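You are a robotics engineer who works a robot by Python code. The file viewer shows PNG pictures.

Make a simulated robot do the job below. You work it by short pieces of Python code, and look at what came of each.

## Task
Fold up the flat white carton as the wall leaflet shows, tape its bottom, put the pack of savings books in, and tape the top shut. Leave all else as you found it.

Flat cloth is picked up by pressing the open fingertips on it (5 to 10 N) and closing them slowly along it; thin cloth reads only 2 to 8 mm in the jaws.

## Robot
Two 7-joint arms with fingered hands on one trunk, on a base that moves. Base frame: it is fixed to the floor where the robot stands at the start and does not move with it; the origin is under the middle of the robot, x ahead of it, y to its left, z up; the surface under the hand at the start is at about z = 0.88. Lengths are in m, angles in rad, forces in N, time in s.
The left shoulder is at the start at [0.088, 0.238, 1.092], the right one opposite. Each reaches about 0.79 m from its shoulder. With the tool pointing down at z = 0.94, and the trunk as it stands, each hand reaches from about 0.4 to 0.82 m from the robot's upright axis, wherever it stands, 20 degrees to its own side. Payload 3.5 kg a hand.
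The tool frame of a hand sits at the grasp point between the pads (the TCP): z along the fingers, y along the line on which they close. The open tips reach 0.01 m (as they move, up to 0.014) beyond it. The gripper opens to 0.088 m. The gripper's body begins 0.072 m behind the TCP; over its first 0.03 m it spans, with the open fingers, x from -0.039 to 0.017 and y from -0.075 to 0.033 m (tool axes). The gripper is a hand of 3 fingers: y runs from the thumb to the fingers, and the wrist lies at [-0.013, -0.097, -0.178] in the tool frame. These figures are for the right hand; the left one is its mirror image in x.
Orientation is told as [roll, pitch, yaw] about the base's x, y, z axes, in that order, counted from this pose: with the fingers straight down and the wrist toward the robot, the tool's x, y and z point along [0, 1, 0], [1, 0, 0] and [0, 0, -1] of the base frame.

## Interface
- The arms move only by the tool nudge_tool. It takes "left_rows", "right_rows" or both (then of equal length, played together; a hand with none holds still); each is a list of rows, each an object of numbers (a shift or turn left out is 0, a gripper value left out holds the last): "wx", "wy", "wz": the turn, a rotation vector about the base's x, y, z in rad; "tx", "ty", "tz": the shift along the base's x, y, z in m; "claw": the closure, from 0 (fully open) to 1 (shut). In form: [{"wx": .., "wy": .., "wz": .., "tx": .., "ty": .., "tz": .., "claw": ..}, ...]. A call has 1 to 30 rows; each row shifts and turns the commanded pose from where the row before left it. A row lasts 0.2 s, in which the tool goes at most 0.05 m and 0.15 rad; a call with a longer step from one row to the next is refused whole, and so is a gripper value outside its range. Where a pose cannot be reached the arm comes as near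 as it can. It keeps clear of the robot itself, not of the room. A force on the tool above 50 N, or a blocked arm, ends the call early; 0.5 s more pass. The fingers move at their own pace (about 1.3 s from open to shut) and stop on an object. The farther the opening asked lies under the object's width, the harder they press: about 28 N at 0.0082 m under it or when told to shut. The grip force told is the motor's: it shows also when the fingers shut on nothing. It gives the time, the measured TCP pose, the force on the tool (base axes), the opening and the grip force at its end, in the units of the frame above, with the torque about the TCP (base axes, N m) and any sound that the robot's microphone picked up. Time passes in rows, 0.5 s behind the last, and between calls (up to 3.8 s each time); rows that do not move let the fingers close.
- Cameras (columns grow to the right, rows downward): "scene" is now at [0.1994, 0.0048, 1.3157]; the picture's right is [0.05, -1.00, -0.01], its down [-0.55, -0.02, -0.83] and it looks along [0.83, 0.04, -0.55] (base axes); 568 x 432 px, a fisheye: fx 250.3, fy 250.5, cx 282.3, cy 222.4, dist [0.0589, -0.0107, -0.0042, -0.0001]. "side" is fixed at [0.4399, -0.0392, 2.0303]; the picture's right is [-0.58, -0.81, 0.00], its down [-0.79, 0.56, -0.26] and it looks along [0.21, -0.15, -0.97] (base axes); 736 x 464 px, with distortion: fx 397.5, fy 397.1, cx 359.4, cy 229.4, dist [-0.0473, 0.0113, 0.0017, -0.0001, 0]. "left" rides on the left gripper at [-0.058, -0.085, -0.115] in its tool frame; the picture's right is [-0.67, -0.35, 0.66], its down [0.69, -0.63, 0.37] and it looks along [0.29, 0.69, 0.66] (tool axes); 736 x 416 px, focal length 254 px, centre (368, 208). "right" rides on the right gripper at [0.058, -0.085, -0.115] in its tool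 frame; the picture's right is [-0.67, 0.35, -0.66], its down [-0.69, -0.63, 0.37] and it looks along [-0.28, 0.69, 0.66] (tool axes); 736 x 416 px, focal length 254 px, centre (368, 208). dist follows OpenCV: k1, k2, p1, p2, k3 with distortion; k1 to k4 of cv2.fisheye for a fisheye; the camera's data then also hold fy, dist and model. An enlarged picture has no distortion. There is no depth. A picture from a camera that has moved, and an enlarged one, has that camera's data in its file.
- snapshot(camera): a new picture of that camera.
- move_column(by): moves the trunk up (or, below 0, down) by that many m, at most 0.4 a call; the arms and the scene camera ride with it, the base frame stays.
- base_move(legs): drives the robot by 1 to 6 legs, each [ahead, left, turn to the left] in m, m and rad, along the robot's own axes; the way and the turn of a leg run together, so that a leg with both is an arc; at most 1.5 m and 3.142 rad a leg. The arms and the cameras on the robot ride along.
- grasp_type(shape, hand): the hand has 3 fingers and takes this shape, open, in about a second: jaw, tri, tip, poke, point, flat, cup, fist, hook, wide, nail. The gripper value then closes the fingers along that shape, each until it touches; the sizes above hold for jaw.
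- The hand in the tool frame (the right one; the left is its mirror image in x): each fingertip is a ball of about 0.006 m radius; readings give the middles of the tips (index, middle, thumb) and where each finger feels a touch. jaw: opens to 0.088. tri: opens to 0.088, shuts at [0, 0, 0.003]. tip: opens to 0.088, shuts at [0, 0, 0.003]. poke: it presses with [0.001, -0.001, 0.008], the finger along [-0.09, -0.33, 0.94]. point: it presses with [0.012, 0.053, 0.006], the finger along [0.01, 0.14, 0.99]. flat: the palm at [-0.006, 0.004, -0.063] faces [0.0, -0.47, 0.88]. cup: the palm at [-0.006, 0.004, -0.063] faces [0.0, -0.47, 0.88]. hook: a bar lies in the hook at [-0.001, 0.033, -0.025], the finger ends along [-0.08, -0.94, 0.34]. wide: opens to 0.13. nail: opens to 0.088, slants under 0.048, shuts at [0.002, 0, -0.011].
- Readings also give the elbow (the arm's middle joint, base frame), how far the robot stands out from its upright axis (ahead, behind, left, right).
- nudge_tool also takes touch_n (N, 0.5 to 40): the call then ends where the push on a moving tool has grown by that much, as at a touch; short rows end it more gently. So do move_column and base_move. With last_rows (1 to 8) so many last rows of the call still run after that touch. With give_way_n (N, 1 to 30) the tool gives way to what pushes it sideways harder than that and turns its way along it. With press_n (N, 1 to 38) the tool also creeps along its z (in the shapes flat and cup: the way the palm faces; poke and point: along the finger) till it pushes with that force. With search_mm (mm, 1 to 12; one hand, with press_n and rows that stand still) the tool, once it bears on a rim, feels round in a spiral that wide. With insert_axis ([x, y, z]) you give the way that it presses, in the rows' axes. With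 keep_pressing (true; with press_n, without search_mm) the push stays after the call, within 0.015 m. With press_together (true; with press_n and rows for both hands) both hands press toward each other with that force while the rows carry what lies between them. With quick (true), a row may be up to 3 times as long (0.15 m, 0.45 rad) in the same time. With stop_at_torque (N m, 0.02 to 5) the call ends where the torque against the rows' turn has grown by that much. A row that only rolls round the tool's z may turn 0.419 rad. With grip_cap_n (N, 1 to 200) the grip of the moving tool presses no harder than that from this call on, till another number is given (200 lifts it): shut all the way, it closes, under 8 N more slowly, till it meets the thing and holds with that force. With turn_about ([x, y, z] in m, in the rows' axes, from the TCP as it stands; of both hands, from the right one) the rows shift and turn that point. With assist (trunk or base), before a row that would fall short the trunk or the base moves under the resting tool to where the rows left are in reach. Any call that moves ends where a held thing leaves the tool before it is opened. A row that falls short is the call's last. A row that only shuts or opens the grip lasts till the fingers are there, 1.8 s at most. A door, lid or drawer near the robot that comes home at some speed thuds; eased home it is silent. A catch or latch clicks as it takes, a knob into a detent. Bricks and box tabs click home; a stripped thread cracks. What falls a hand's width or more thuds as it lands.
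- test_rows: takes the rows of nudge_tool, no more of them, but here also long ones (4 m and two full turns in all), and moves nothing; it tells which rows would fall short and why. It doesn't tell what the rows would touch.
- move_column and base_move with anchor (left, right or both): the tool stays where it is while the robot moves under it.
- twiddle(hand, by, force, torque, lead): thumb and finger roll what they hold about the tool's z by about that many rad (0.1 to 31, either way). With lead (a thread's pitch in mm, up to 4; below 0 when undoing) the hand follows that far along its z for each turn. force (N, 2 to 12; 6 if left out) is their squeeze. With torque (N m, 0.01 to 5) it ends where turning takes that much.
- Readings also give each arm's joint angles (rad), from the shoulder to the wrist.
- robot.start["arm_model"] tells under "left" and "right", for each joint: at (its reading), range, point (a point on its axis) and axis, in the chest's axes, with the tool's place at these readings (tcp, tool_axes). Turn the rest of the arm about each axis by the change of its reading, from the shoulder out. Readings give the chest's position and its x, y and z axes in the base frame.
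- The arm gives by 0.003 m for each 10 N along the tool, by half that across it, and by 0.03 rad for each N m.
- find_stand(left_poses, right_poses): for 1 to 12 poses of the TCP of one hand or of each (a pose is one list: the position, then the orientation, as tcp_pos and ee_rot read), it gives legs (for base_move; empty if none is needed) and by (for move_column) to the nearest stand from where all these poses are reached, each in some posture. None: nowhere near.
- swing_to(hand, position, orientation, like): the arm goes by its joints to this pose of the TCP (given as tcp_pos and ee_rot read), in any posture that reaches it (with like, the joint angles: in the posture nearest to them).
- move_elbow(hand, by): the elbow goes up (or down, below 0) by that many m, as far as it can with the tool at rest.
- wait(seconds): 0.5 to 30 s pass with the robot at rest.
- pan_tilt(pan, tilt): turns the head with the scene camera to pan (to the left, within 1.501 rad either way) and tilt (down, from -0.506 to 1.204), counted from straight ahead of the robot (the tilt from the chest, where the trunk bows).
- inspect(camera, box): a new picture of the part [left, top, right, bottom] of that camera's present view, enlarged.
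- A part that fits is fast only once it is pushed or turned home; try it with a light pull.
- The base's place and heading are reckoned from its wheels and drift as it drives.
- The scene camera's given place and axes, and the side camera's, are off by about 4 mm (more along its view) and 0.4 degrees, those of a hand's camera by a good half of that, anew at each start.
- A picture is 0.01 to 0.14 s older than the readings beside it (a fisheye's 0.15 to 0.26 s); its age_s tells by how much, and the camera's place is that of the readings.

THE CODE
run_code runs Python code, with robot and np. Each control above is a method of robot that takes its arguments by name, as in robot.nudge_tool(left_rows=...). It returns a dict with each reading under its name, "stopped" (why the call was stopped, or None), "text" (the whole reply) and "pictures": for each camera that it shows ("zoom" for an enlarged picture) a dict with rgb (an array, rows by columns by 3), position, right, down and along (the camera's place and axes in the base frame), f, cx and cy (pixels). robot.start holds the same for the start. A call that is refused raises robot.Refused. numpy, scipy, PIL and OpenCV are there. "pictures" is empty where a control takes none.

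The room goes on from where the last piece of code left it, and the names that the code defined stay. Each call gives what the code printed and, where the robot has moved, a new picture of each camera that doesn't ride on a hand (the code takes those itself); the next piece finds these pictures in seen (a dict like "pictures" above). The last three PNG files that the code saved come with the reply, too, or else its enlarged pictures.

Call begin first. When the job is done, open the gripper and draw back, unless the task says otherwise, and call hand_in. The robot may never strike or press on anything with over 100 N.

Request:
begin()

```text
The code runs in /workdir/runs/start0.
t: 0.0
left_tcp_pos: [0.4233, 0.2262, 0.9743]
left_ee_rot: [0.0, 0.001, -0.001]
left_force: [-0.6, -0.3, 0.0]
left_moment: [0.0, 0.01, 0.02]
left_width: 0.088
left_grip_force: 0.1
left_shape: jaw
left_fingertips: [[-0.0048, 0.049, 0.0017], [0.0095, 0.0498, 0.0028], [0.0005, -0.0493, 0.0009]]
left_joint angles: [0.883, 1.164, -0.248, 2.492, 1.93, -2.327, 2.009]
left_elbow: [0.25, 0.4835, 1.0206]
right_tcp_pos: [0.5445, -0.1659, 1.0203]
right_ee_rot: [-0.001, 0.002, -0.002]
right_force: [-0.1, -0.1, -0.1]
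right_moment: [0.01, 0.02, 0.01]
right_width: 0.0876
right_grip_force: 0.0
right_shape: jaw
right_fingertips: [[0.0049, 0.0494, 0.0019], [-0.0088, 0.0498, 0.0032], [0.0001, -0.0502, 0.0008]]
right_joint angles: [1.981, 1.253, -1.485, 2.002, -2.271, 1.48, -2.297]
right_elbow: [0.3024, -0.4291, 1.2183]
trunk travel left (down, up): [-0.175, 0.28]
robot x, y, heading: [0.0003, -0.0044, -0.005]
stands out: [0.609, 0.23, 0.556, 0.495]
chest position: [0.0353, 0.0001, 1.0935]
chest axes: [[0.9781, -0.0001, -0.2083], [0.0, 1.0, -0.0003], [0.2083, 0.0003, 0.9781]]
head pan, tilt: [0.047, 0.374]
at 0 s; pictures: scene, side
```

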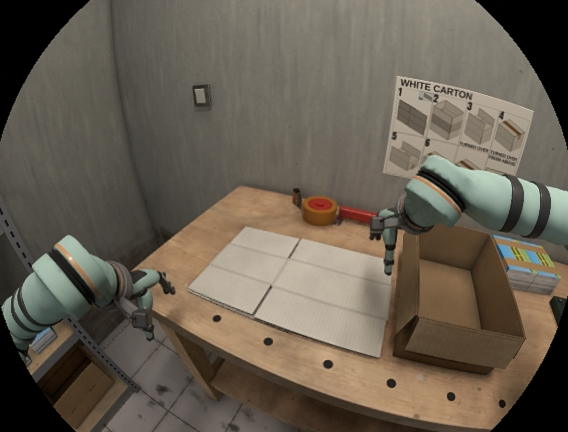

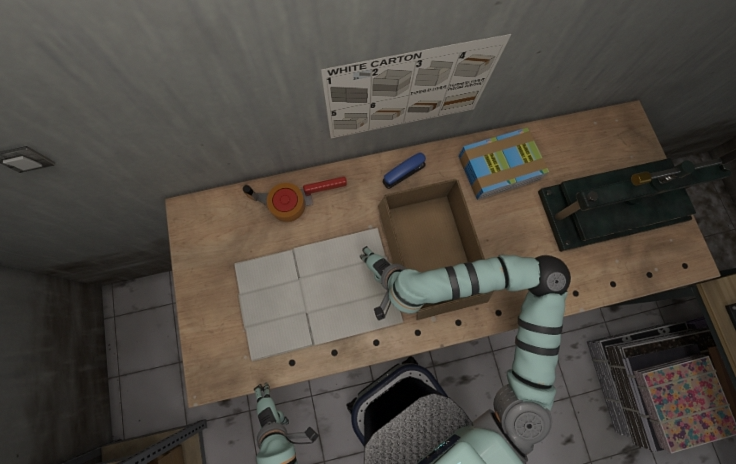

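```python
print(robot.start.keys())
print(robot.start['arm_model'])
r=robot.inspect(camera='side',box=[310,25,520,145])
from PIL import Image
Image.fromarray(r['pictures']['zoom']['rgb']).save('a.png')
print(r['text'])
r=robot.inspect(camera='scene',box=[375,65,545,195])
Image.fromarray(r['pictures']['zoom']['rgb']).save('b.png')
r=robot.inspect(camera='side',box=[220,160,420,370])
Image.fromarray(r['pictures']['zoom']['rgb']).save('c.png')
```

```text
dict_keys(['stopped', 'text', 't', 'left_tcp_pos', 'left_ee_rot', 'left_force', 'left_moment', 'left_width', 'left_grip_force', 'left_shape', 'left_fingertips', 'left_joint angles', 'left_elbow', 'right_tcp_pos', 'right_ee_rot', 'right_force', 'right_moment', 'right_width', 'right_grip_force', 'right_shape', 'right_fingertips', 'right_joint angles', 'right_elbow', 'trunk travel left (down, up)', 'robot x, y, heading', 'stands out', 'chest position', 'chest axes', 'head pan, tilt', 'pictures', 'arm_model'])
{'left': {'at': [0.88331, 1.16413, -0.24766, 2.49216, 1.92999, -2.32635, 2.00835], 'range': [[-1.15192, 2.96706], [-0.40143, 2.56563], [-2.56563, 2.56563], [0.03491, 2.51327], [-2.86234, 2.86234], [-2.86234, 2.86234], [-3.00197, 3.00197]], 'point': [[0.036, 0.1727, 0.0007], [0.0513, 0.2379, 0.0077], [0.0967, 0.3146, -0.0074], [0.2245, 0.4837, -0.0265], [0.2559, 0.4101, 0.0265], [0.2672, 0.239, 0.118], [0.3088, 0.239, 0.082]], 'axis': [[0.0011, -0.9553, -0.2958], [0.6321, -0.2285, 0.7405], [-0.5023, -0.8484, 0.1669], [0.4172, -0.4069, -0.8127], [-0.058, 0.8805, -0.4706], [-0.8912, 0.3669, -0.2666], [-0.7568, -0.0003, 0.6536]], 'slides': [False, False, False, False, False, False, False], 'tcp': [0.3995, 0.2264, -0.0354], 'tool_axes': [[-0.0001, 1.0, 0.0004], [0.9775, 0.0, 0.2111], [0.2111, 0.0004, -0.9775]]}, 'right': {'at':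 [1.98112, 1.25262, -1.4851, 2.00259, -2.2705, 1.48039, -2.29633], 'range': [[-1.15192, 2.96706], [-0.40143, 2.56563], [-2.56563, 2.56563], [0.03491, 2.51327], [-2.86234, 2.86234], [-2.86234, 2.86234], [-3.00197, 3.00197]], 'point': [[0.036, -0.1733, 0.0006], [0.0541, -0.2325, 0.0272], [0.102, -0.2967, 0.0691], [0.2342, -0.427, 0.173], [0.2953, -0.3546, 0.188], [0.3775, -0.1785, 0.1885], [0.4191, -0.1785, 0.1525]], 'axis': [[-0.001, -0.9554, 0.2953], [0.4019, -0.2707, -0.8747], [0.5299, -0.7104, 0.4633], [-0.4644, 0.2141, 0.8594], [0.4227, 0.9063, 0.0026], [-0.0451, 0.5753, -0.8167], [0.7562, -0.0001, -0.6543]], 'slides': [False, False, False, False, False, False, False], 'tcp': [0.5096, -0.1658, 0.035], 'tool_axes': [[0.0009, 1.0, 0.0009], [0.9777, -0.0011, 0.2102], [0.2102, 0.0007, -0.9777]]}}
3.44 times; it has an f, cx and cy of its own
at 0 s; pictures: a.png, b.png, c.png
```

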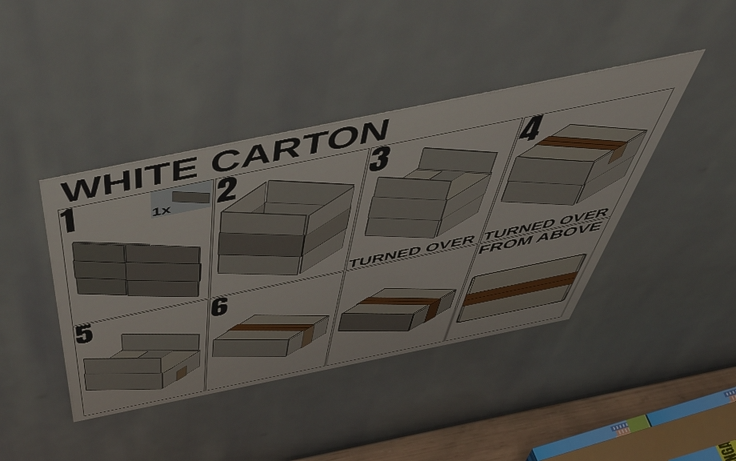

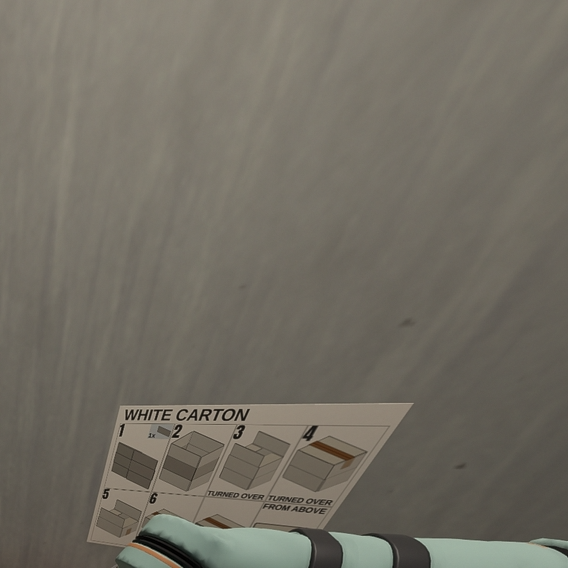

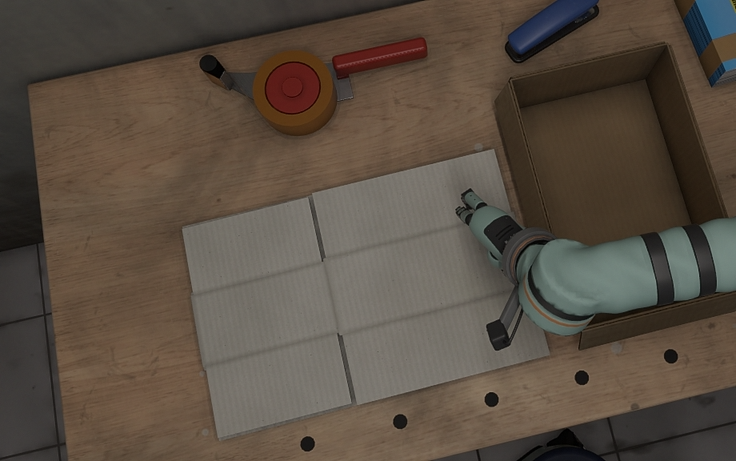

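```python
def sv(r,name,cam='zoom'):
    Image.fromarray(r['pictures'][cam]['rgb']).save(name)
r=robot.inspect(camera='side',box=[315,60,415,142]); sv(r,'a.png')
r=robot.inspect(camera='side',box=[405,35,515,125]); sv(r,'b.png')
r=robot.inspect(camera='side',box=[235,160,355,235]); sv(r,'c.png')
print({k:v for k,v in r['pictures']['zoom'].items() if k!='rgb'})
print({k:v for k,v in robot.start['pictures']['scene'].items() if k!='rgb'})
print({k:v for k,v in robot.start['pictures']['side'].items() if k!='rgb'})
```

```text
{'position': array([ 0.4399, -0.0392,  2.0303]), 'right': array([-0.5819, -0.8133,  0.    ]), 'down': array([-0.7857,  0.5622, -0.2583]), 'along': array([ 0.21  , -0.1503, -0.9661]), 'f': 2420.8, 'cx': 762.6, 'cy': 426.4, 'age_s': 0.036}
{'position': array([0.1994, 0.0048, 1.3157]), 'right': array([ 0.0461, -0.9989, -0.0095]), 'down': array([-0.5502, -0.0174, -0.8348]), 'along': array([ 0.8338,  0.0437, -0.5504]), 'f': 250.3, 'cx': 282.3, 'cy': 222.4, 'fy': 250.5, 'dist': array([ 0.0589, -0.0107, -0.0042, -0.0001]), 'model': 'fisheye', 'age_s': 0.173}
{'position': array([ 0.4399, -0.0392,  2.0303]), 'right': array([-0.5819, -0.8133,  0.    ]), 'down': array([-0.7857,  0.5622, -0.2583]), 'along': array([ 0.21  , -0.1503, -0.9661]), 'f': 397.5, 'cx': 359.4, 'cy': 229.4, 'fy': 397.1, 'dist': array([-0.0473,  0.0113,  0.0017, -0.0001,  0.    ]), 'model': 'radial', 'age_s': 0.036}
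at 0 s; pictures: a.png, b.png, c.png
```

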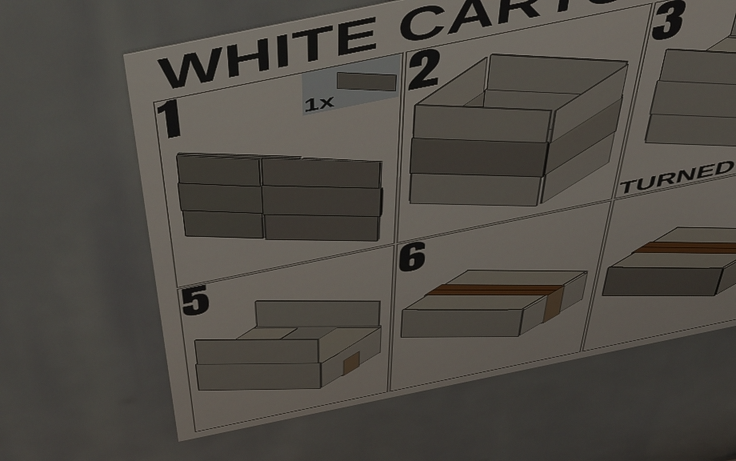

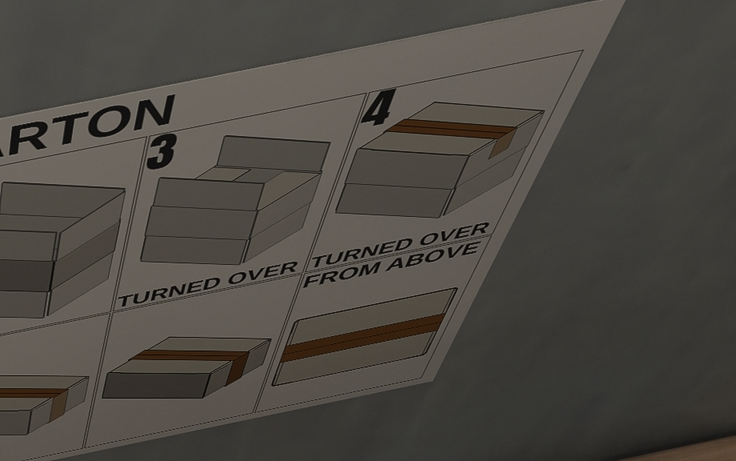

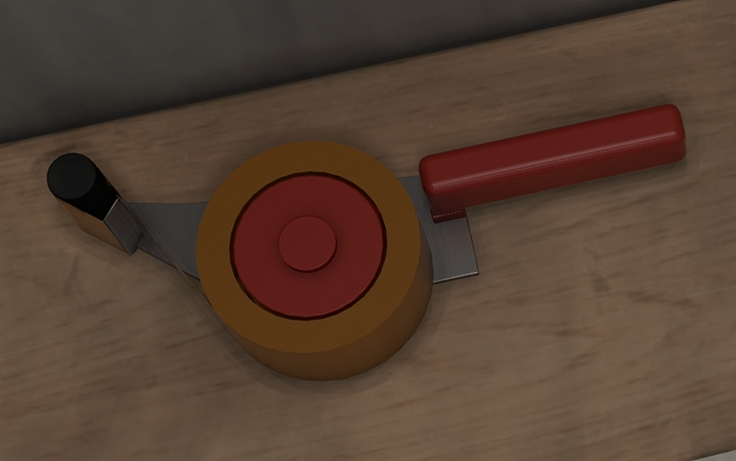

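```python
import cv2, json
from scipy.spatial.transform import Rotation as Rot
np.set_printoptions(precision=4,suppress=True,linewidth=160)
def ray(p,u,v):
    f=p['f']; fy=p.get('fy',f)
    K=np.array([[f,0,p['cx']],[0,fy,p['cy']],[0,0,1.]])
    pt=np.array([[[u,v]]],float)
    m=p.get('model')
    if m=='fisheye': x,y=cv2.fisheye.undistortPoints(pt,K,np.array(p['dist'],float))[0,0]
    elif m=='radial': x,y=cv2.undistortPoints(pt,K,np.array(p['dist'],float))[0,0]
    else: x,y=(u-p['cx'])/f,(v-p['cy'])/fy
    d=np.array(p['right'])*x+np.array(p['down'])*y+np.array(p['along'])
    return np.array(p['position'],float),d/np.linalg.norm(d)
def onz(p,u,v,z):
    o,d=ray(p,u,v); return o+d*(z-o[2])/d[2]
def proj(p,P):
    P=np.atleast_2d(np.array(P,float))-p['position']
    c=np.stack([P@p['right'],P@p['down'],P@p['along']],1)
    f=p['f']; fy=p.get('fy',f)
    K=np.array([[f,0,p['cx']],[0,fy,p['cy']],[0,0,1.]])
    m=p.get('model')
    if m=='fisheye': return cv2.fisheye.projectPoints(c[None],np.zeros(3),np.zeros(3),K,np.array(p['dist'],float))[0][0]
    if m=='radial': return cv2.projectPoints(c,np.zeros(3),np.zeros(3),K,np.array(p['dist'],float))[0][:,0]
    return np.stack([c[:,0]/c[:,2]*f+p['cx'],c[:,1]/c[:,2]*fy+p['cy']],1)
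def tri(*obs):
    A=np.zeros((3,3));b=np.zeros(3);R=[]
    for p,u,v in obs:
        o,d=ray(p,u,v);M=np.eye(3)-np.outer(d,d);A+=M;b+=M@o;R.append((o,M))
    X=np.linalg.solve(A,b)
    return X,[round(float(np.linalg.norm(M@(X-o))),4) for o,M in R]
S0=robot.start['pictures']['side'];C0=robot.start['pictures']['scene']
for n,s,c in [('carton far left',(235,264),(246,227)),('near left',(251,360),(189,288)),('near right',(403,323),(380,356)),('bench far left',(165,199),(240,186)),('hole1',(292,363),(217,318)),('hole2',(335,352),(268,342)),('hole3',(377,343),(328,364)),('hole4',(418,333),(391,383)),('hole5',(459,323),(451,397))]:
    print(n,tri((S0,*s),(C0,*c)))
for n,s in [('bench near left',(190,406)),('near right',(720,276)),('far right',(640,101)),('far left',(165,199))]:
    print(n,onz(S0,*s,0.88))
```

```text
carton far left (array([0.8128, 0.1427, 0.8919]), [0.004, 0.004])
near left (array([0.5587, 0.2406, 0.8933]), [0.0004, 0.0004])
near right (array([ 0.3975, -0.1545,  0.9087]), [0.0017, 0.0017])
bench far left (array([1.1157, 0.2186, 0.8854]), [0.0058, 0.0058])
hole1 (array([0.4869, 0.1548, 0.8895]), [0.0008, 0.0008])
hole2 (array([0.4425, 0.0444, 0.8844]), [0.0027, 0.0027])
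hole3 (array([ 0.3954, -0.0645,  0.8906]), [0.0024, 0.0024])
hole4 (array([ 0.3513, -0.1733,  0.8885]), [0.0028, 0.0028])
hole5 (array([ 0.3059, -0.2848,  0.8836]), [0.0034, 0.0034])
bench near left [0.5541 0.4444 0.88  ]
near right [-0.0563 -1.0153  0.88  ]
far right [ 0.505  -1.2519  0.88  ]
far left [1.1196 0.214  0.88  ]
at 0 s; pictures: none, as the robot has not moved
```

```python
import time
r=robot.pan_tilt(pan=1.1,tilt=0.5); print(r['text'][:1500]); 
r=robot.snapshot(camera='scene'); sv(r,'a.png','scene'); PL=r['pictures']['scene']
r=robot.pan_tilt(pan=0.0,tilt=1.1)
r=robot.snapshot(camera='scene'); sv(r,'b.png','scene'); PD=r['pictures']['scene']
r=robot.snapshot(camera='right'); sv(r,'c.png','right')
r=robot.pan_tilt(pan=0.0,tilt=0.45)
```

```text
t: 1.7
left_tcp_pos: [0.4231, 0.2266, 0.9741]
left_ee_rot: [0.0, 0.003, -0.001]
left_force: [-0.4, -0.4, -0.4]
left_moment: [-0.01, 0.0, -0.02]
left_width: 0.088
left_grip_force: 0.1
left_shape: jaw
left_fingertips: [[-0.0048, 0.049, 0.0017], [0.0095, 0.0498, 0.0028], [0.0005, -0.0493, 0.0009]]
left_joint angles: [0.881, 1.164, -0.246, 2.492, 1.93, -2.325, 2.007]
left_elbow: [0.2506, 0.4831, 1.0202]
right_tcp_pos: [0.5443, -0.1656, 1.0205]
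right_ee_rot: [-0.001, 0.002, -0.002]
right_force: [-0.7, -0.2, 0.3]
right_moment: [-0.01, 0.01, 0.06]
right_width: 0.0876
right_grip_force: 0.0
right_shape: jaw
right_fingertips: [[0.0049, 0.0494, 0.0019], [-0.0088, 0.0498, 0.0032], [0.0001, -0.0502, 0.0008]]
right_joint angles: [1.981, 1.251, -1.485, 2.002, -2.269, 1.482, -2.297]
right_elbow: [0.3002, -0.4279, 1.2172]
trunk travel left (down, up): [-0.175, 0.28]
robot x, y, heading: [0.0003, -0.0044, -0.005]
stands out: [0.609, 0.23, 0.556, 0.495]
chest position: [0.0353, 0.0002, 1.0935]
chest axes: [[0.9781, -0.0001, -0.2083], [0.0, 1.0, -0.0003], [0.2083, 0.0003, 0.9781]]
head pan, tilt: [1.1, 0.499]
at 5 s; pictures: scene, side, a.png, b.png, c.png
```

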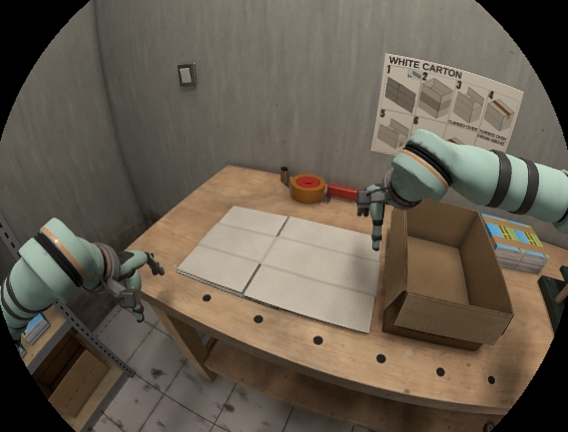

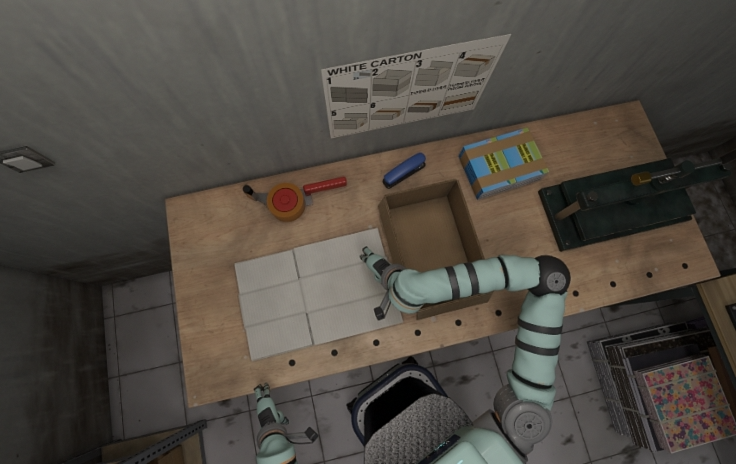

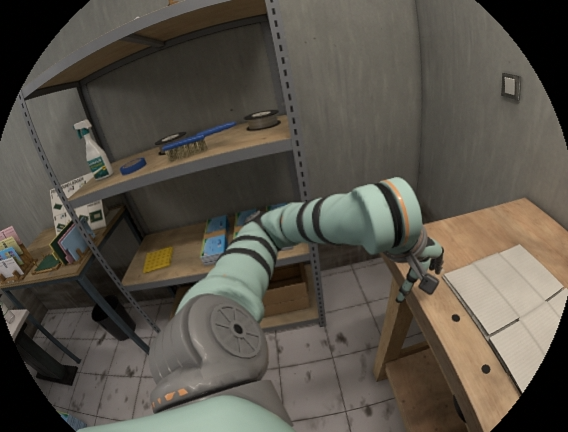

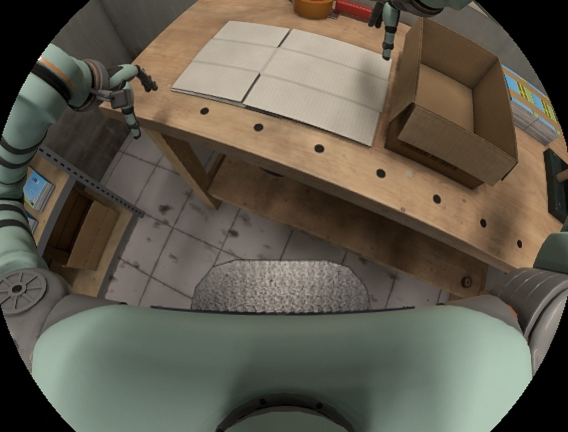

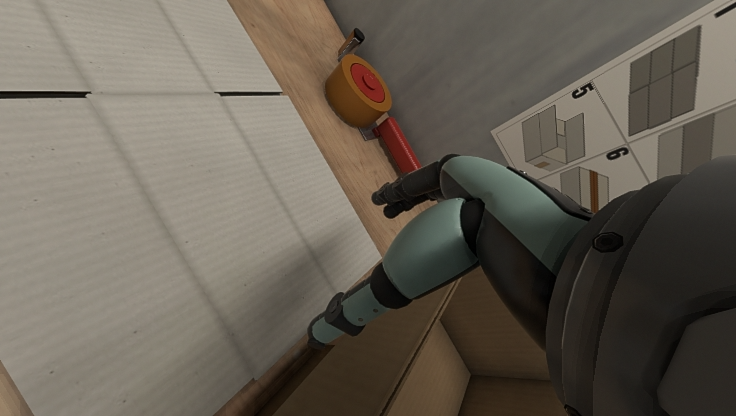

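```python
TH=np.radians(-22.4)
U=np.array([np.cos(TH),np.sin(TH),0]);V=np.array([-np.sin(TH),np.cos(TH),0]);Z=np.array([0,0,1.])
RB=np.stack([U,V,Z],1)
def B(P): return np.array(P)@RB
def Wd(p): return RB@np.array(p,float)
print('post foot',B(onz(PL,323,325,0)),B(onz(PD,143,213,0)),B(onz(S0,206,423,0)))
print('other post foot',B(onz(PL,158,333,0)))
print('bench leg foot',B(onz(PL,381,380,0)),B(onz(PD,216,207,0)))
for n,s in [('far left',(235,264)),('near left',(251,360)),('near right',(403,323)),('far right',(377,229)),('gun roller',(250,192)),('gun handle end',(346,181)),('pack',(460,152)),('pack',(477,199)),('pack',(548,175)),('pack',(528,130))]:
    print(n,B(onz(S0,*s,0.89)))
print('box',[B(onz(S0,*s,0.99)) for s in [(385,197),(457,181),(490,293)]])
r=robot.inspect(camera='side',box=[450,115,570,210]); sv(r,'a.png')
r=robot.inspect(camera='scene',box=[170,190,390,340]); sv(r,'b.png')
r=robot.inspect(camera='scene',box=[270,155,370,215]); sv(r,'c.png')
```

```text
post foot [0.1742 0.9522 0.    ] [0.2018 0.9568 0.    ] [0.191  0.9325 0.    ]
other post foot [-0.9537  1.0665  0.    ]
bench leg foot [0.3956 0.5395 0.    ] [0.4005 0.5554 0.    ]
far left [0.6996 0.4387 0.89  ]
near left [0.4246 0.4366 0.89  ]
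near right [0.4263 0.0049 0.89  ]
far right [0.7077 0.0106 0.89  ]
gun roller [0.9104 0.3606 0.89  ]
gun handle end [0.8779 0.0668 0.89  ]
pack [ 0.8924 -0.3045  0.89  ]
pack [ 0.7303 -0.3089  0.89  ]
pack [ 0.756  -0.5515  0.89  ]
pack [ 0.9183 -0.5434  0.89  ]
box [array([ 0.7668, -0.0224,  0.99  ]), array([ 0.7672, -0.2315,  0.99  ]), array([ 0.4472, -0.225 ,  0.99  ])]
at 5 s; pictures: a.png, b.png, c.png
```

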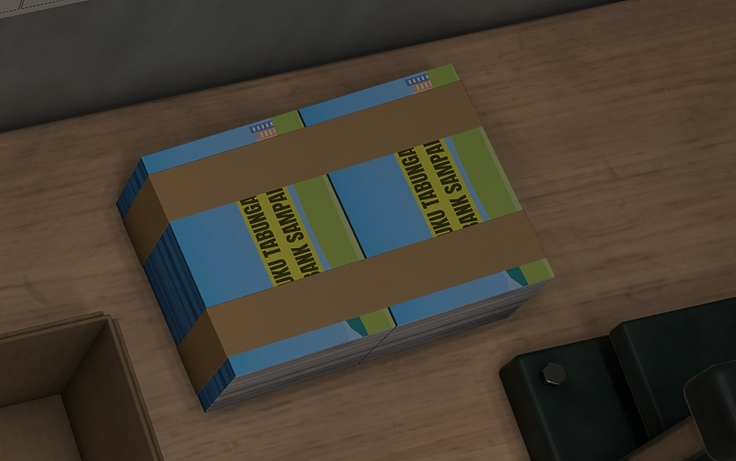

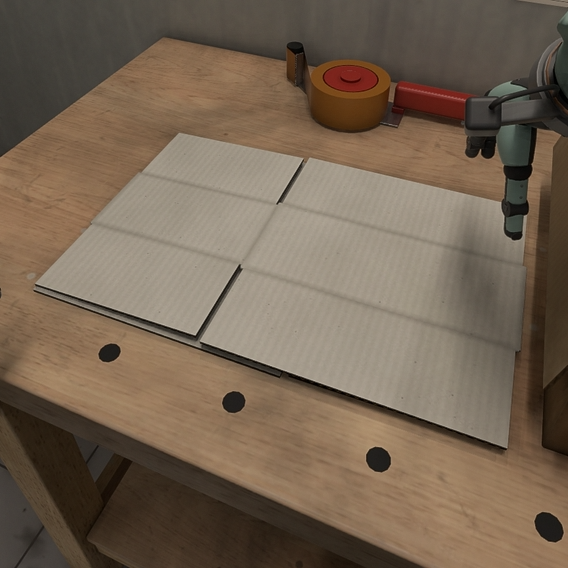

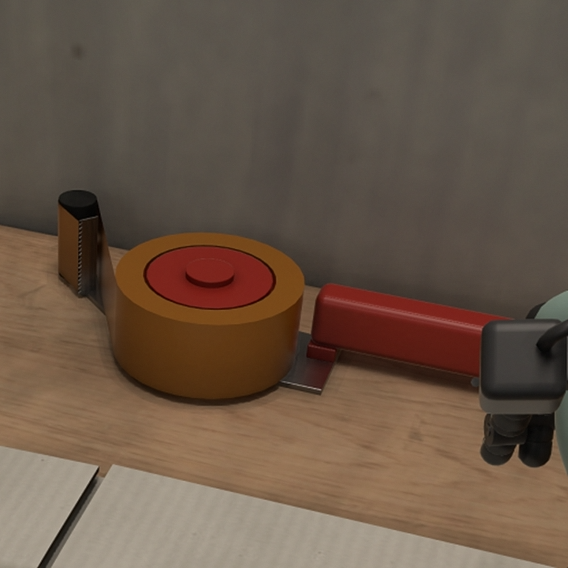

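```python
R0=np.array([[0,1,0],[1,0,0],[0,0,-1.]])
ST={'r':robot.start}
def upd(r):
    if 'left_tcp_pos' in r: ST['r']=r
    return r
def rpy2R(e): return Rot.from_euler('xyz',e).as_matrix()@R0
def R2rpy(R): return Rot.from_matrix(R@R0.T).as_euler('xyz')
def pose(h):
    r=ST['r']; return B(r[h+'_tcp_pos']), RB.T@rpy2R(r[h+'_ee_rot'])
def ori(roll=0,pitch=0,yaw=0): return rpy2R(np.radians([roll,pitch,yaw]))
def axes(z,y):
    z=np.array(z,float);z/=np.linalg.norm(z);y=np.array(y,float);y-=z*(y@z);y/=np.linalg.norm(y)
    return np.stack([np.cross(y,z),y,z],1)
def rot(ax,deg): 
    ax=np.array(ax,float);return Rot.from_rotvec(ax/np.linalg.norm(ax)*np.radians(deg)).as_matrix()
def show(hs=('left','right')):
    r=ST['r']
    for h in hs:
        p,R=pose(h)
        print(h,'p',p,'rpy',np.degrees(R2rpy(R)).round(1),'F',B(r[h+'_force']).round(1),'M',B(r[h+'_moment']).round(2),'w',r[h+'_width'],'g',r[h+'_grip_force'],'elb',B(r[h+'_elbow']).round(2))
    ex=[l for l in r['text'].split('\n') if not any(l.startswith(k) for k in ('t:','left_tcp','right_tcp','left_ee','right_ee','left_force:','right_force:','left_moment','right_moment','left_width','right_width','left_grip','right_grip','left_shape','right_shape','left_fingertips','right_fingertips','left_joint','right_joint','left_elbow','right_elbow','trunk travel','robot x','stands out','chest','head pan'))]
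    if ex: print('  >>',' | '.join(ex))
def mkrow(p0,Ra,p1,Rb,claw=None):
    d=Wd(p1-p0); w=Wd(Rot.from_matrix(Rb@Ra.T).as_rotvec())
    row=dict(tx=float(d[0]),ty=float(d[1]),tz=float(d[2]),wx=float(w[0]),wy=float(w[1]),wz=float(w[2]))
    if claw is not None: row['claw']=float(claw)
    return row
def interp(p0,Ra,p1,Rb,n):
    w=Rot.from_matrix(Rb@Ra.T).as_rotvec()
    return [(p0+(p1-p0)*k/n,Rot.from_rotvec(w*k/n).as_matrix()@Ra) for k in range(1,n+1)]
def nsteps(p0,Ra,p1,Rb,step,ast):
    return max(1,int(np.ceil(max(np.linalg.norm(p1-p0)/step,np.linalg.norm(Rot.from_matrix(Rb@Ra.T).as_rotvec())/ast)-1e-6)))
def path(L=None,R=None,step=0.03,ast=0.12,claws={},test=False,quiet=False,**kw):
    # L,R: lists of (p,R) waypoints in bench frame (None keeps); equal length if both
    W={h:w for h,w in (('left',L),('right',R)) if w is not None}
    cur={h:pose(h) for h in W}; rows={h:[] for h in W}
    for i in range(len(next(iter(W.values())))):
        tg={h:(cur[h][0] if W[h][i][0] is None else np.array(W[h][i][0],float),cur[h][1] if W[h][i][1] is None else W[h][i][1]) for h in W}
        n=max(nsteps(*cur[h],*tg[h],step,ast) for h in W)
        for h in W:
            for q in interp(*cur[h],*tg[h],n):
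                rows[h].append(mkrow(*cur[h],*q,claws.get(h)));cur[h]=q
    N=len(next(iter(rows.values())))
    if test:
        r=robot.test_rows(**{h+'_rows':rows[h][:30] for h in W}); print(r['text']); return r
    for k in range(0,N,30):
        r=upd(robot.nudge_tool(**{h+'_rows':rows[h][k:k+30] for h in W},**kw))
        if r['stopped']: print('STOPPED',r['stopped']); break
    if not quiet: show(list(W))
    return r
def go(h,p=None,R=None,claw=None,**kw):
    return path(**{'L' if h=='left' else 'R':[(p,R)]},claws={h:claw},**kw)
def rel(h,d,**kw): return go(h,pose(h)[0]+np.array(d,float),**kw)
def grip(h,c,**kw):
    r=upd(robot.nudge_tool(**{h+'_rows':[dict(claw=float(c))]},**kw)); show([h]); return r
def snap(cam,name=None):
    r=robot.snapshot(camera=cam); p=r['pictures'][cam]
    if name: Image.fromarray(p['rgb']).save(name)
    return p
def zoom(cam,box,name=None):
    r=robot.inspect(camera=cam,box=[int(x) for x in box]); p=r['pictures']['zoom']
    if name: Image.fromarray(p['rgb']).save(name)
    return p
def basepose():
    x,y,t=ST['r']['robot x, y, heading']; b=B([x,y,0]); return b[0],b[1],t-TH
def drive(u,v,hd=0,**kw):
    bu,bv,t=basepose(); d=np.array([u-bu,v-bv]); c,s=np.cos(t),np.sin(t)
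    legs=[]
    if np.linalg.norm(d)>0.002: legs.append([float(c*d[0]+s*d[1]),float(-s*d[0]+c*d[1]),0])
    if abs(hd-t)>0.005: legs.append([0,0,float(hd-t)])
    r=upd(robot.base_move(legs=legs,**kw)); print('base',np.array(basepose()),r['stopped']); return r
upd(robot.wait(seconds=0.5))
path(L=[(pose('left')[0]+[0.03,0,0.17],None)],R=[(pose('right')[0]+[-0.03,0,0.14],None)])
drive(-0.06,0.22,0)
show()
print(ST['r']['text'])
```

```text
left p [0.333  0.3702 1.1461] rpy [ 0.   0.2 22.3] F [-0.1 -1.1  0. ] M [ 0.01 -0.02  0.  ] w 0.088 g 0.2 elb [0.09 0.53 1.17]
right p [0.5363 0.0536 1.1605] rpy [-0.1  0.1 22.3] F [0.7 0.7 0.3] M [-0.02 -0.01  0.02] w 0.0877 g 0.1 elb [ 0.41 -0.27  1.28]
  >> left joints allow a turn about the tool's z of: [1.396, -1.396] | right joints allow a turn about the tool's z of: [2.094, -0.349]
base [-0.0632  0.2244  0.013 ] None
left p [0.3807 0.4451 1.1458] rpy [-0.1  0.   0.7] F [ 0.5 -0.5 -0.2] M [ 0.   -0.01 -0.03] w 0.088 g 0.0 elb [0.21 0.69 1.17]
right p [0.4553 0.0763 1.1601] rpy [0.1 0.1 0.8] F [0.5 0.1 0.5] M [-0.    0.03  0.  ] w 0.0877 g 0.0 elb [ 0.22 -0.18  1.27]
t: 10.6
left_tcp_pos: [0.5216, 0.2664, 1.1458]
left_ee_rot: [-0.001, 0.0, -0.378]
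left_force: [0.3, -0.7, -0.2]
left_moment: [0.0, -0.01, -0.03]
left_width: 0.088
left_grip_force: 0.0
left_shape: jaw
left_fingertips: [[-0.0048, 0.049, 0.0017], [0.0095, 0.0498, 0.0028], [0.0005, -0.0493, 0.0009]]
left_joint angles: [1.604, 1.306, -0.504, 2.126, 2.41, -2.414, 2.039]
left_elbow: [0.4593, 0.5538, 1.1691]
right_tcp_pos: [0.45, -0.1029, 1.1601]
right_ee_rot: [0.001, 0.002, -0.377]
right_force: [0.5, -0.1, 0.5]
right_moment: [0.01, 0.03, 0.0]
right_width: 0.0877
right_grip_force: 0.0
right_shape: jaw
right_fingertips: [[0.0049, 0.0494, 0.0019], [-0.0088, 0.0498, 0.0032], [0.0001, -0.0502, 0.0008]]
right_joint angles: [2.276, 1.251, -1.422, 1.854, -2.079, 1.752, -2.564]
right_elbow: [0.1321, -0.2538, 1.2734]
trunk travel left (down, up): [-0.176, 0.278]
robot x, y, heading: [0.0271, 0.2315, -0.378]
stands out: [0.581, 0.263, 0.534, 0.476]
chest position: [0.0591, 0.2189, 1.0965]
chest axes: [[0.9099, -0.3596, -0.2068], [0.3674, 0.93, -0.0008], [0.1926, -0.0753, 0.9784]]
head pan, tilt: [0.002, 0.45]
at 11 s; pictures: scene, side
```

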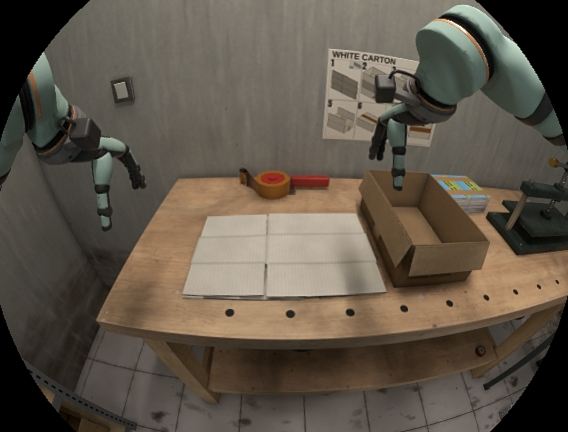

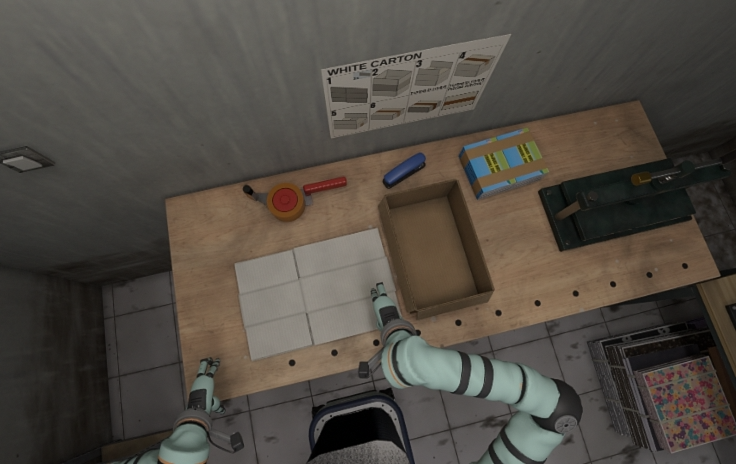

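```python
p1=zoom('scene',[175,250,285,320],'a.png')
p2=zoom('scene',[275,250,395,320],'b.png')
p3=zoom('scene',[230,150,340,215],'c.png')
C1=seen['scene']
for n,c in [('hole1',(230,313)),('hole2',(290,314)),('hole3',(350,312)),('hole4',(404,308))]:
    print(n,B(onz(C1,*c,0.885)))
for n,s in [('h1',(292,363)),('h2',(335,352)),('h3',(377,343)),('h4',(418,333))]: print(n,B(onz(S0,*s,0.885)))
```

```text
hole1 [0.3918 0.3332 0.885 ]
hole2 [0.3939 0.2159 0.885 ]
hole3 [0.3963 0.0971 0.885 ]
hole4 [ 0.398  -0.0212  0.885 ]
h1 [0.3916 0.3288 0.885 ]
h2 [0.3934 0.2072 0.885 ]
h3 [0.3903 0.0885 0.885 ]
h4 [ 0.3902 -0.0296  0.885 ]
at 11 s; pictures: a.png, b.png, c.png
```

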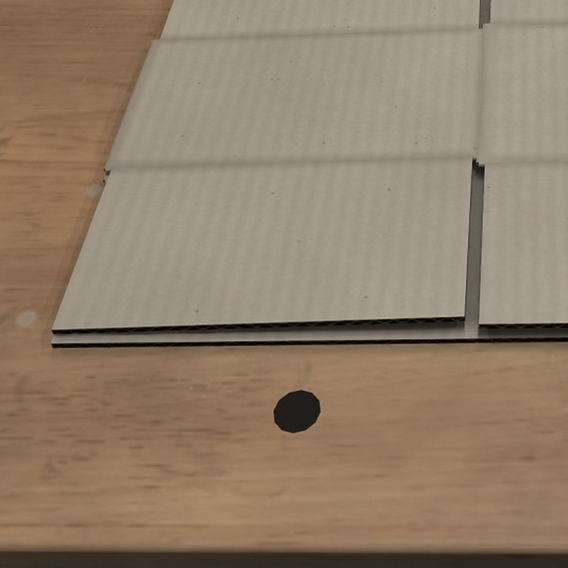

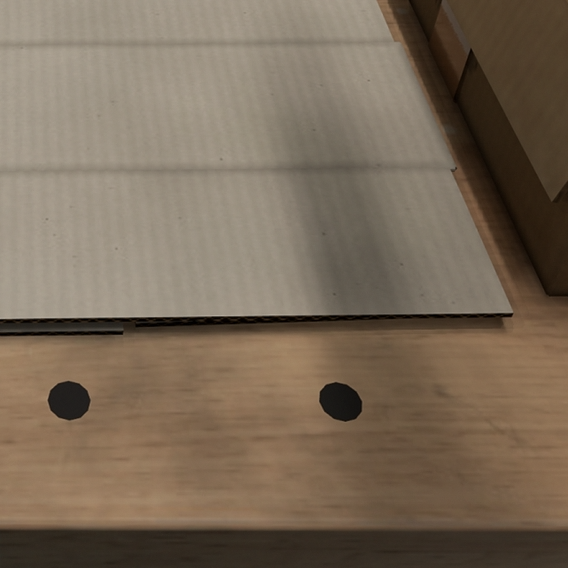

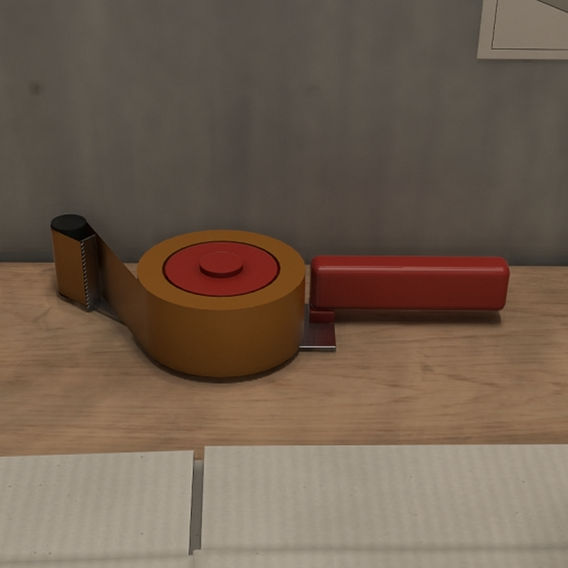

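```python
go('left',[0.66,0.36,1.04],ori(0,0,0))
pl=snap('left','a.png')
uv=proj(pl,Wd([0.88,0.33,0.91]))[0];print(uv)
GL=zoom('left',[uv[0]-90,uv[1]-55,uv[0]+90,uv[1]+55],'b.png')
GS=zoom('side',[235,160,355,235])
GC=p3
```

```text
left p [0.6608 0.3607 1.0401] rpy [0.  0.5 0.5] F [-0.8 -0.1  0.4] M [ 0.01 -0.03 -0.01] w 0.0881 g 0.0 elb [0.33 0.49 1.1 ]
  >> left joints allow a turn about the tool's z of: [0.873, -0.698]
[392.2508 151.4418]
at 13 s; pictures: scene, side, a.png, b.png
```

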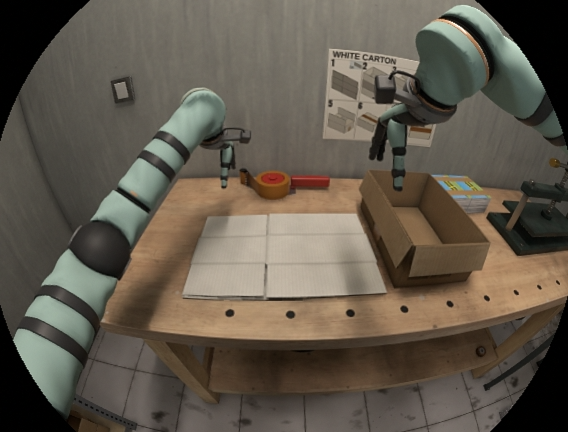

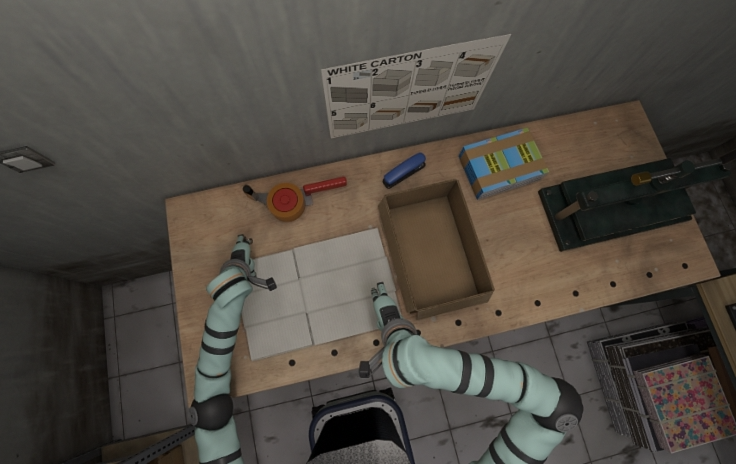

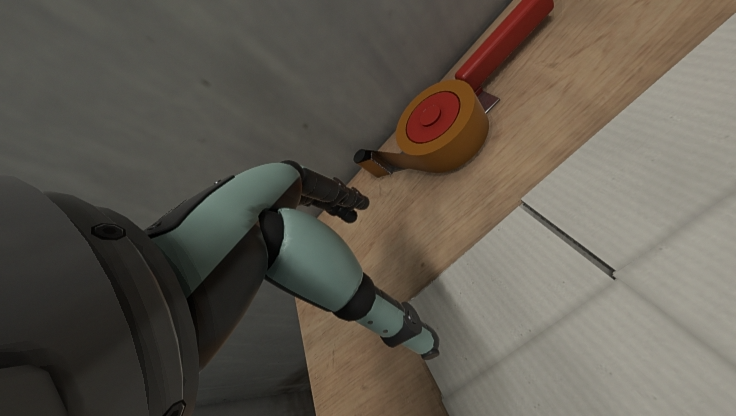

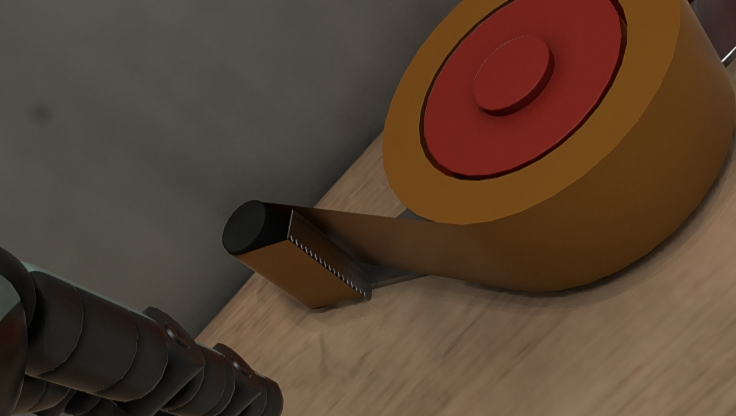

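```python
go('left',[0.50,0.50,1.10],ori(0,0,0),quiet=True)
go('right',[0.42,0.20,1.15],ori(0,0,70),step=0.04)
r=upd(robot.pan_tilt(pan=0,tilt=0.1))
ims=[]
def handview(h,cam='scene',half=75):
    pc=snap(cam); p,R=pose(h); uv=proj(pc,Wd(p+R@np.array([0,-0.01,-0.06])))[0]
    return zoom(cam,[uv[0]-half,uv[1]-half,uv[0]+half,uv[1]+half])
for sh,c in [('jaw',0),('jaw',1),('flat',0),('wide',0),('hook',0),('point',0)]:
    r=upd(robot.grasp_type(shape=sh,hand='right'))
    if c: r=upd(robot.nudge_tool(right_rows=[dict(claw=c)]))
    print(sh,c,r['right_fingertips'],r['right_width'])
    ims.append(cv2.resize(handview('right')['rgb'],(400,400)))
Image.fromarray(np.vstack([np.hstack(ims[:3]),np.hstack(ims[3:])])).save('a.png')
r=upd(robot.grasp_type(shape='jaw',hand='right'))
```

```text
right p [0.4371 0.1443 1.1556] rpy [ 0.  -0.2 39.1] F [-0.1  0.4 -0.5] M [ 0.02  0.02 -0.01] w 0.0877 g 0.0 elb [ 0.22 -0.17  1.29]
  >> right hand out of reach, approached as far as the arm can: row 7 (row 7: joint 7 at its end (1 is at the shoulder); short by 0.011 m and 0.105 rad) | right joints allow a turn about the tool's z of: [2.793, 0.0]
jaw 0 [[0.0049, 0.0494, 0.0019], [-0.0088, 0.0498, 0.0032], [0.0001, -0.0502, 0.0008]] 0.0877
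jaw 1 [[0.0056, 0.0032, 0.0042], [-0.0087, 0.0018, 0.0031], [-0.0002, -0.0041, 0.0032]] 0.0
flat 0 [[0.011, 0.0772, -0.0164], [-0.009, 0.0835, -0.0112], [0.0346, 0.0451, -0.0371]] 0.0811
wide 0 [[0.0051, 0.0714, -0.0126], [-0.009, 0.0738, -0.0111], [0.0098, -0.0622, -0.0075]] 0.108
hook 0 [[0.0058, 0.0286, -0.013], [-0.009, 0.034, -0.0065], [0.0412, 0.0424, -0.0362]] 0.04
point 0 [[0.0118, 0.0562, -0.001], [-0.0075, -0.0061, -0.0422], [0.0145, 0.0281, -0.0222]] 0.0
at 30 s; pictures: scene, side, a.png
```

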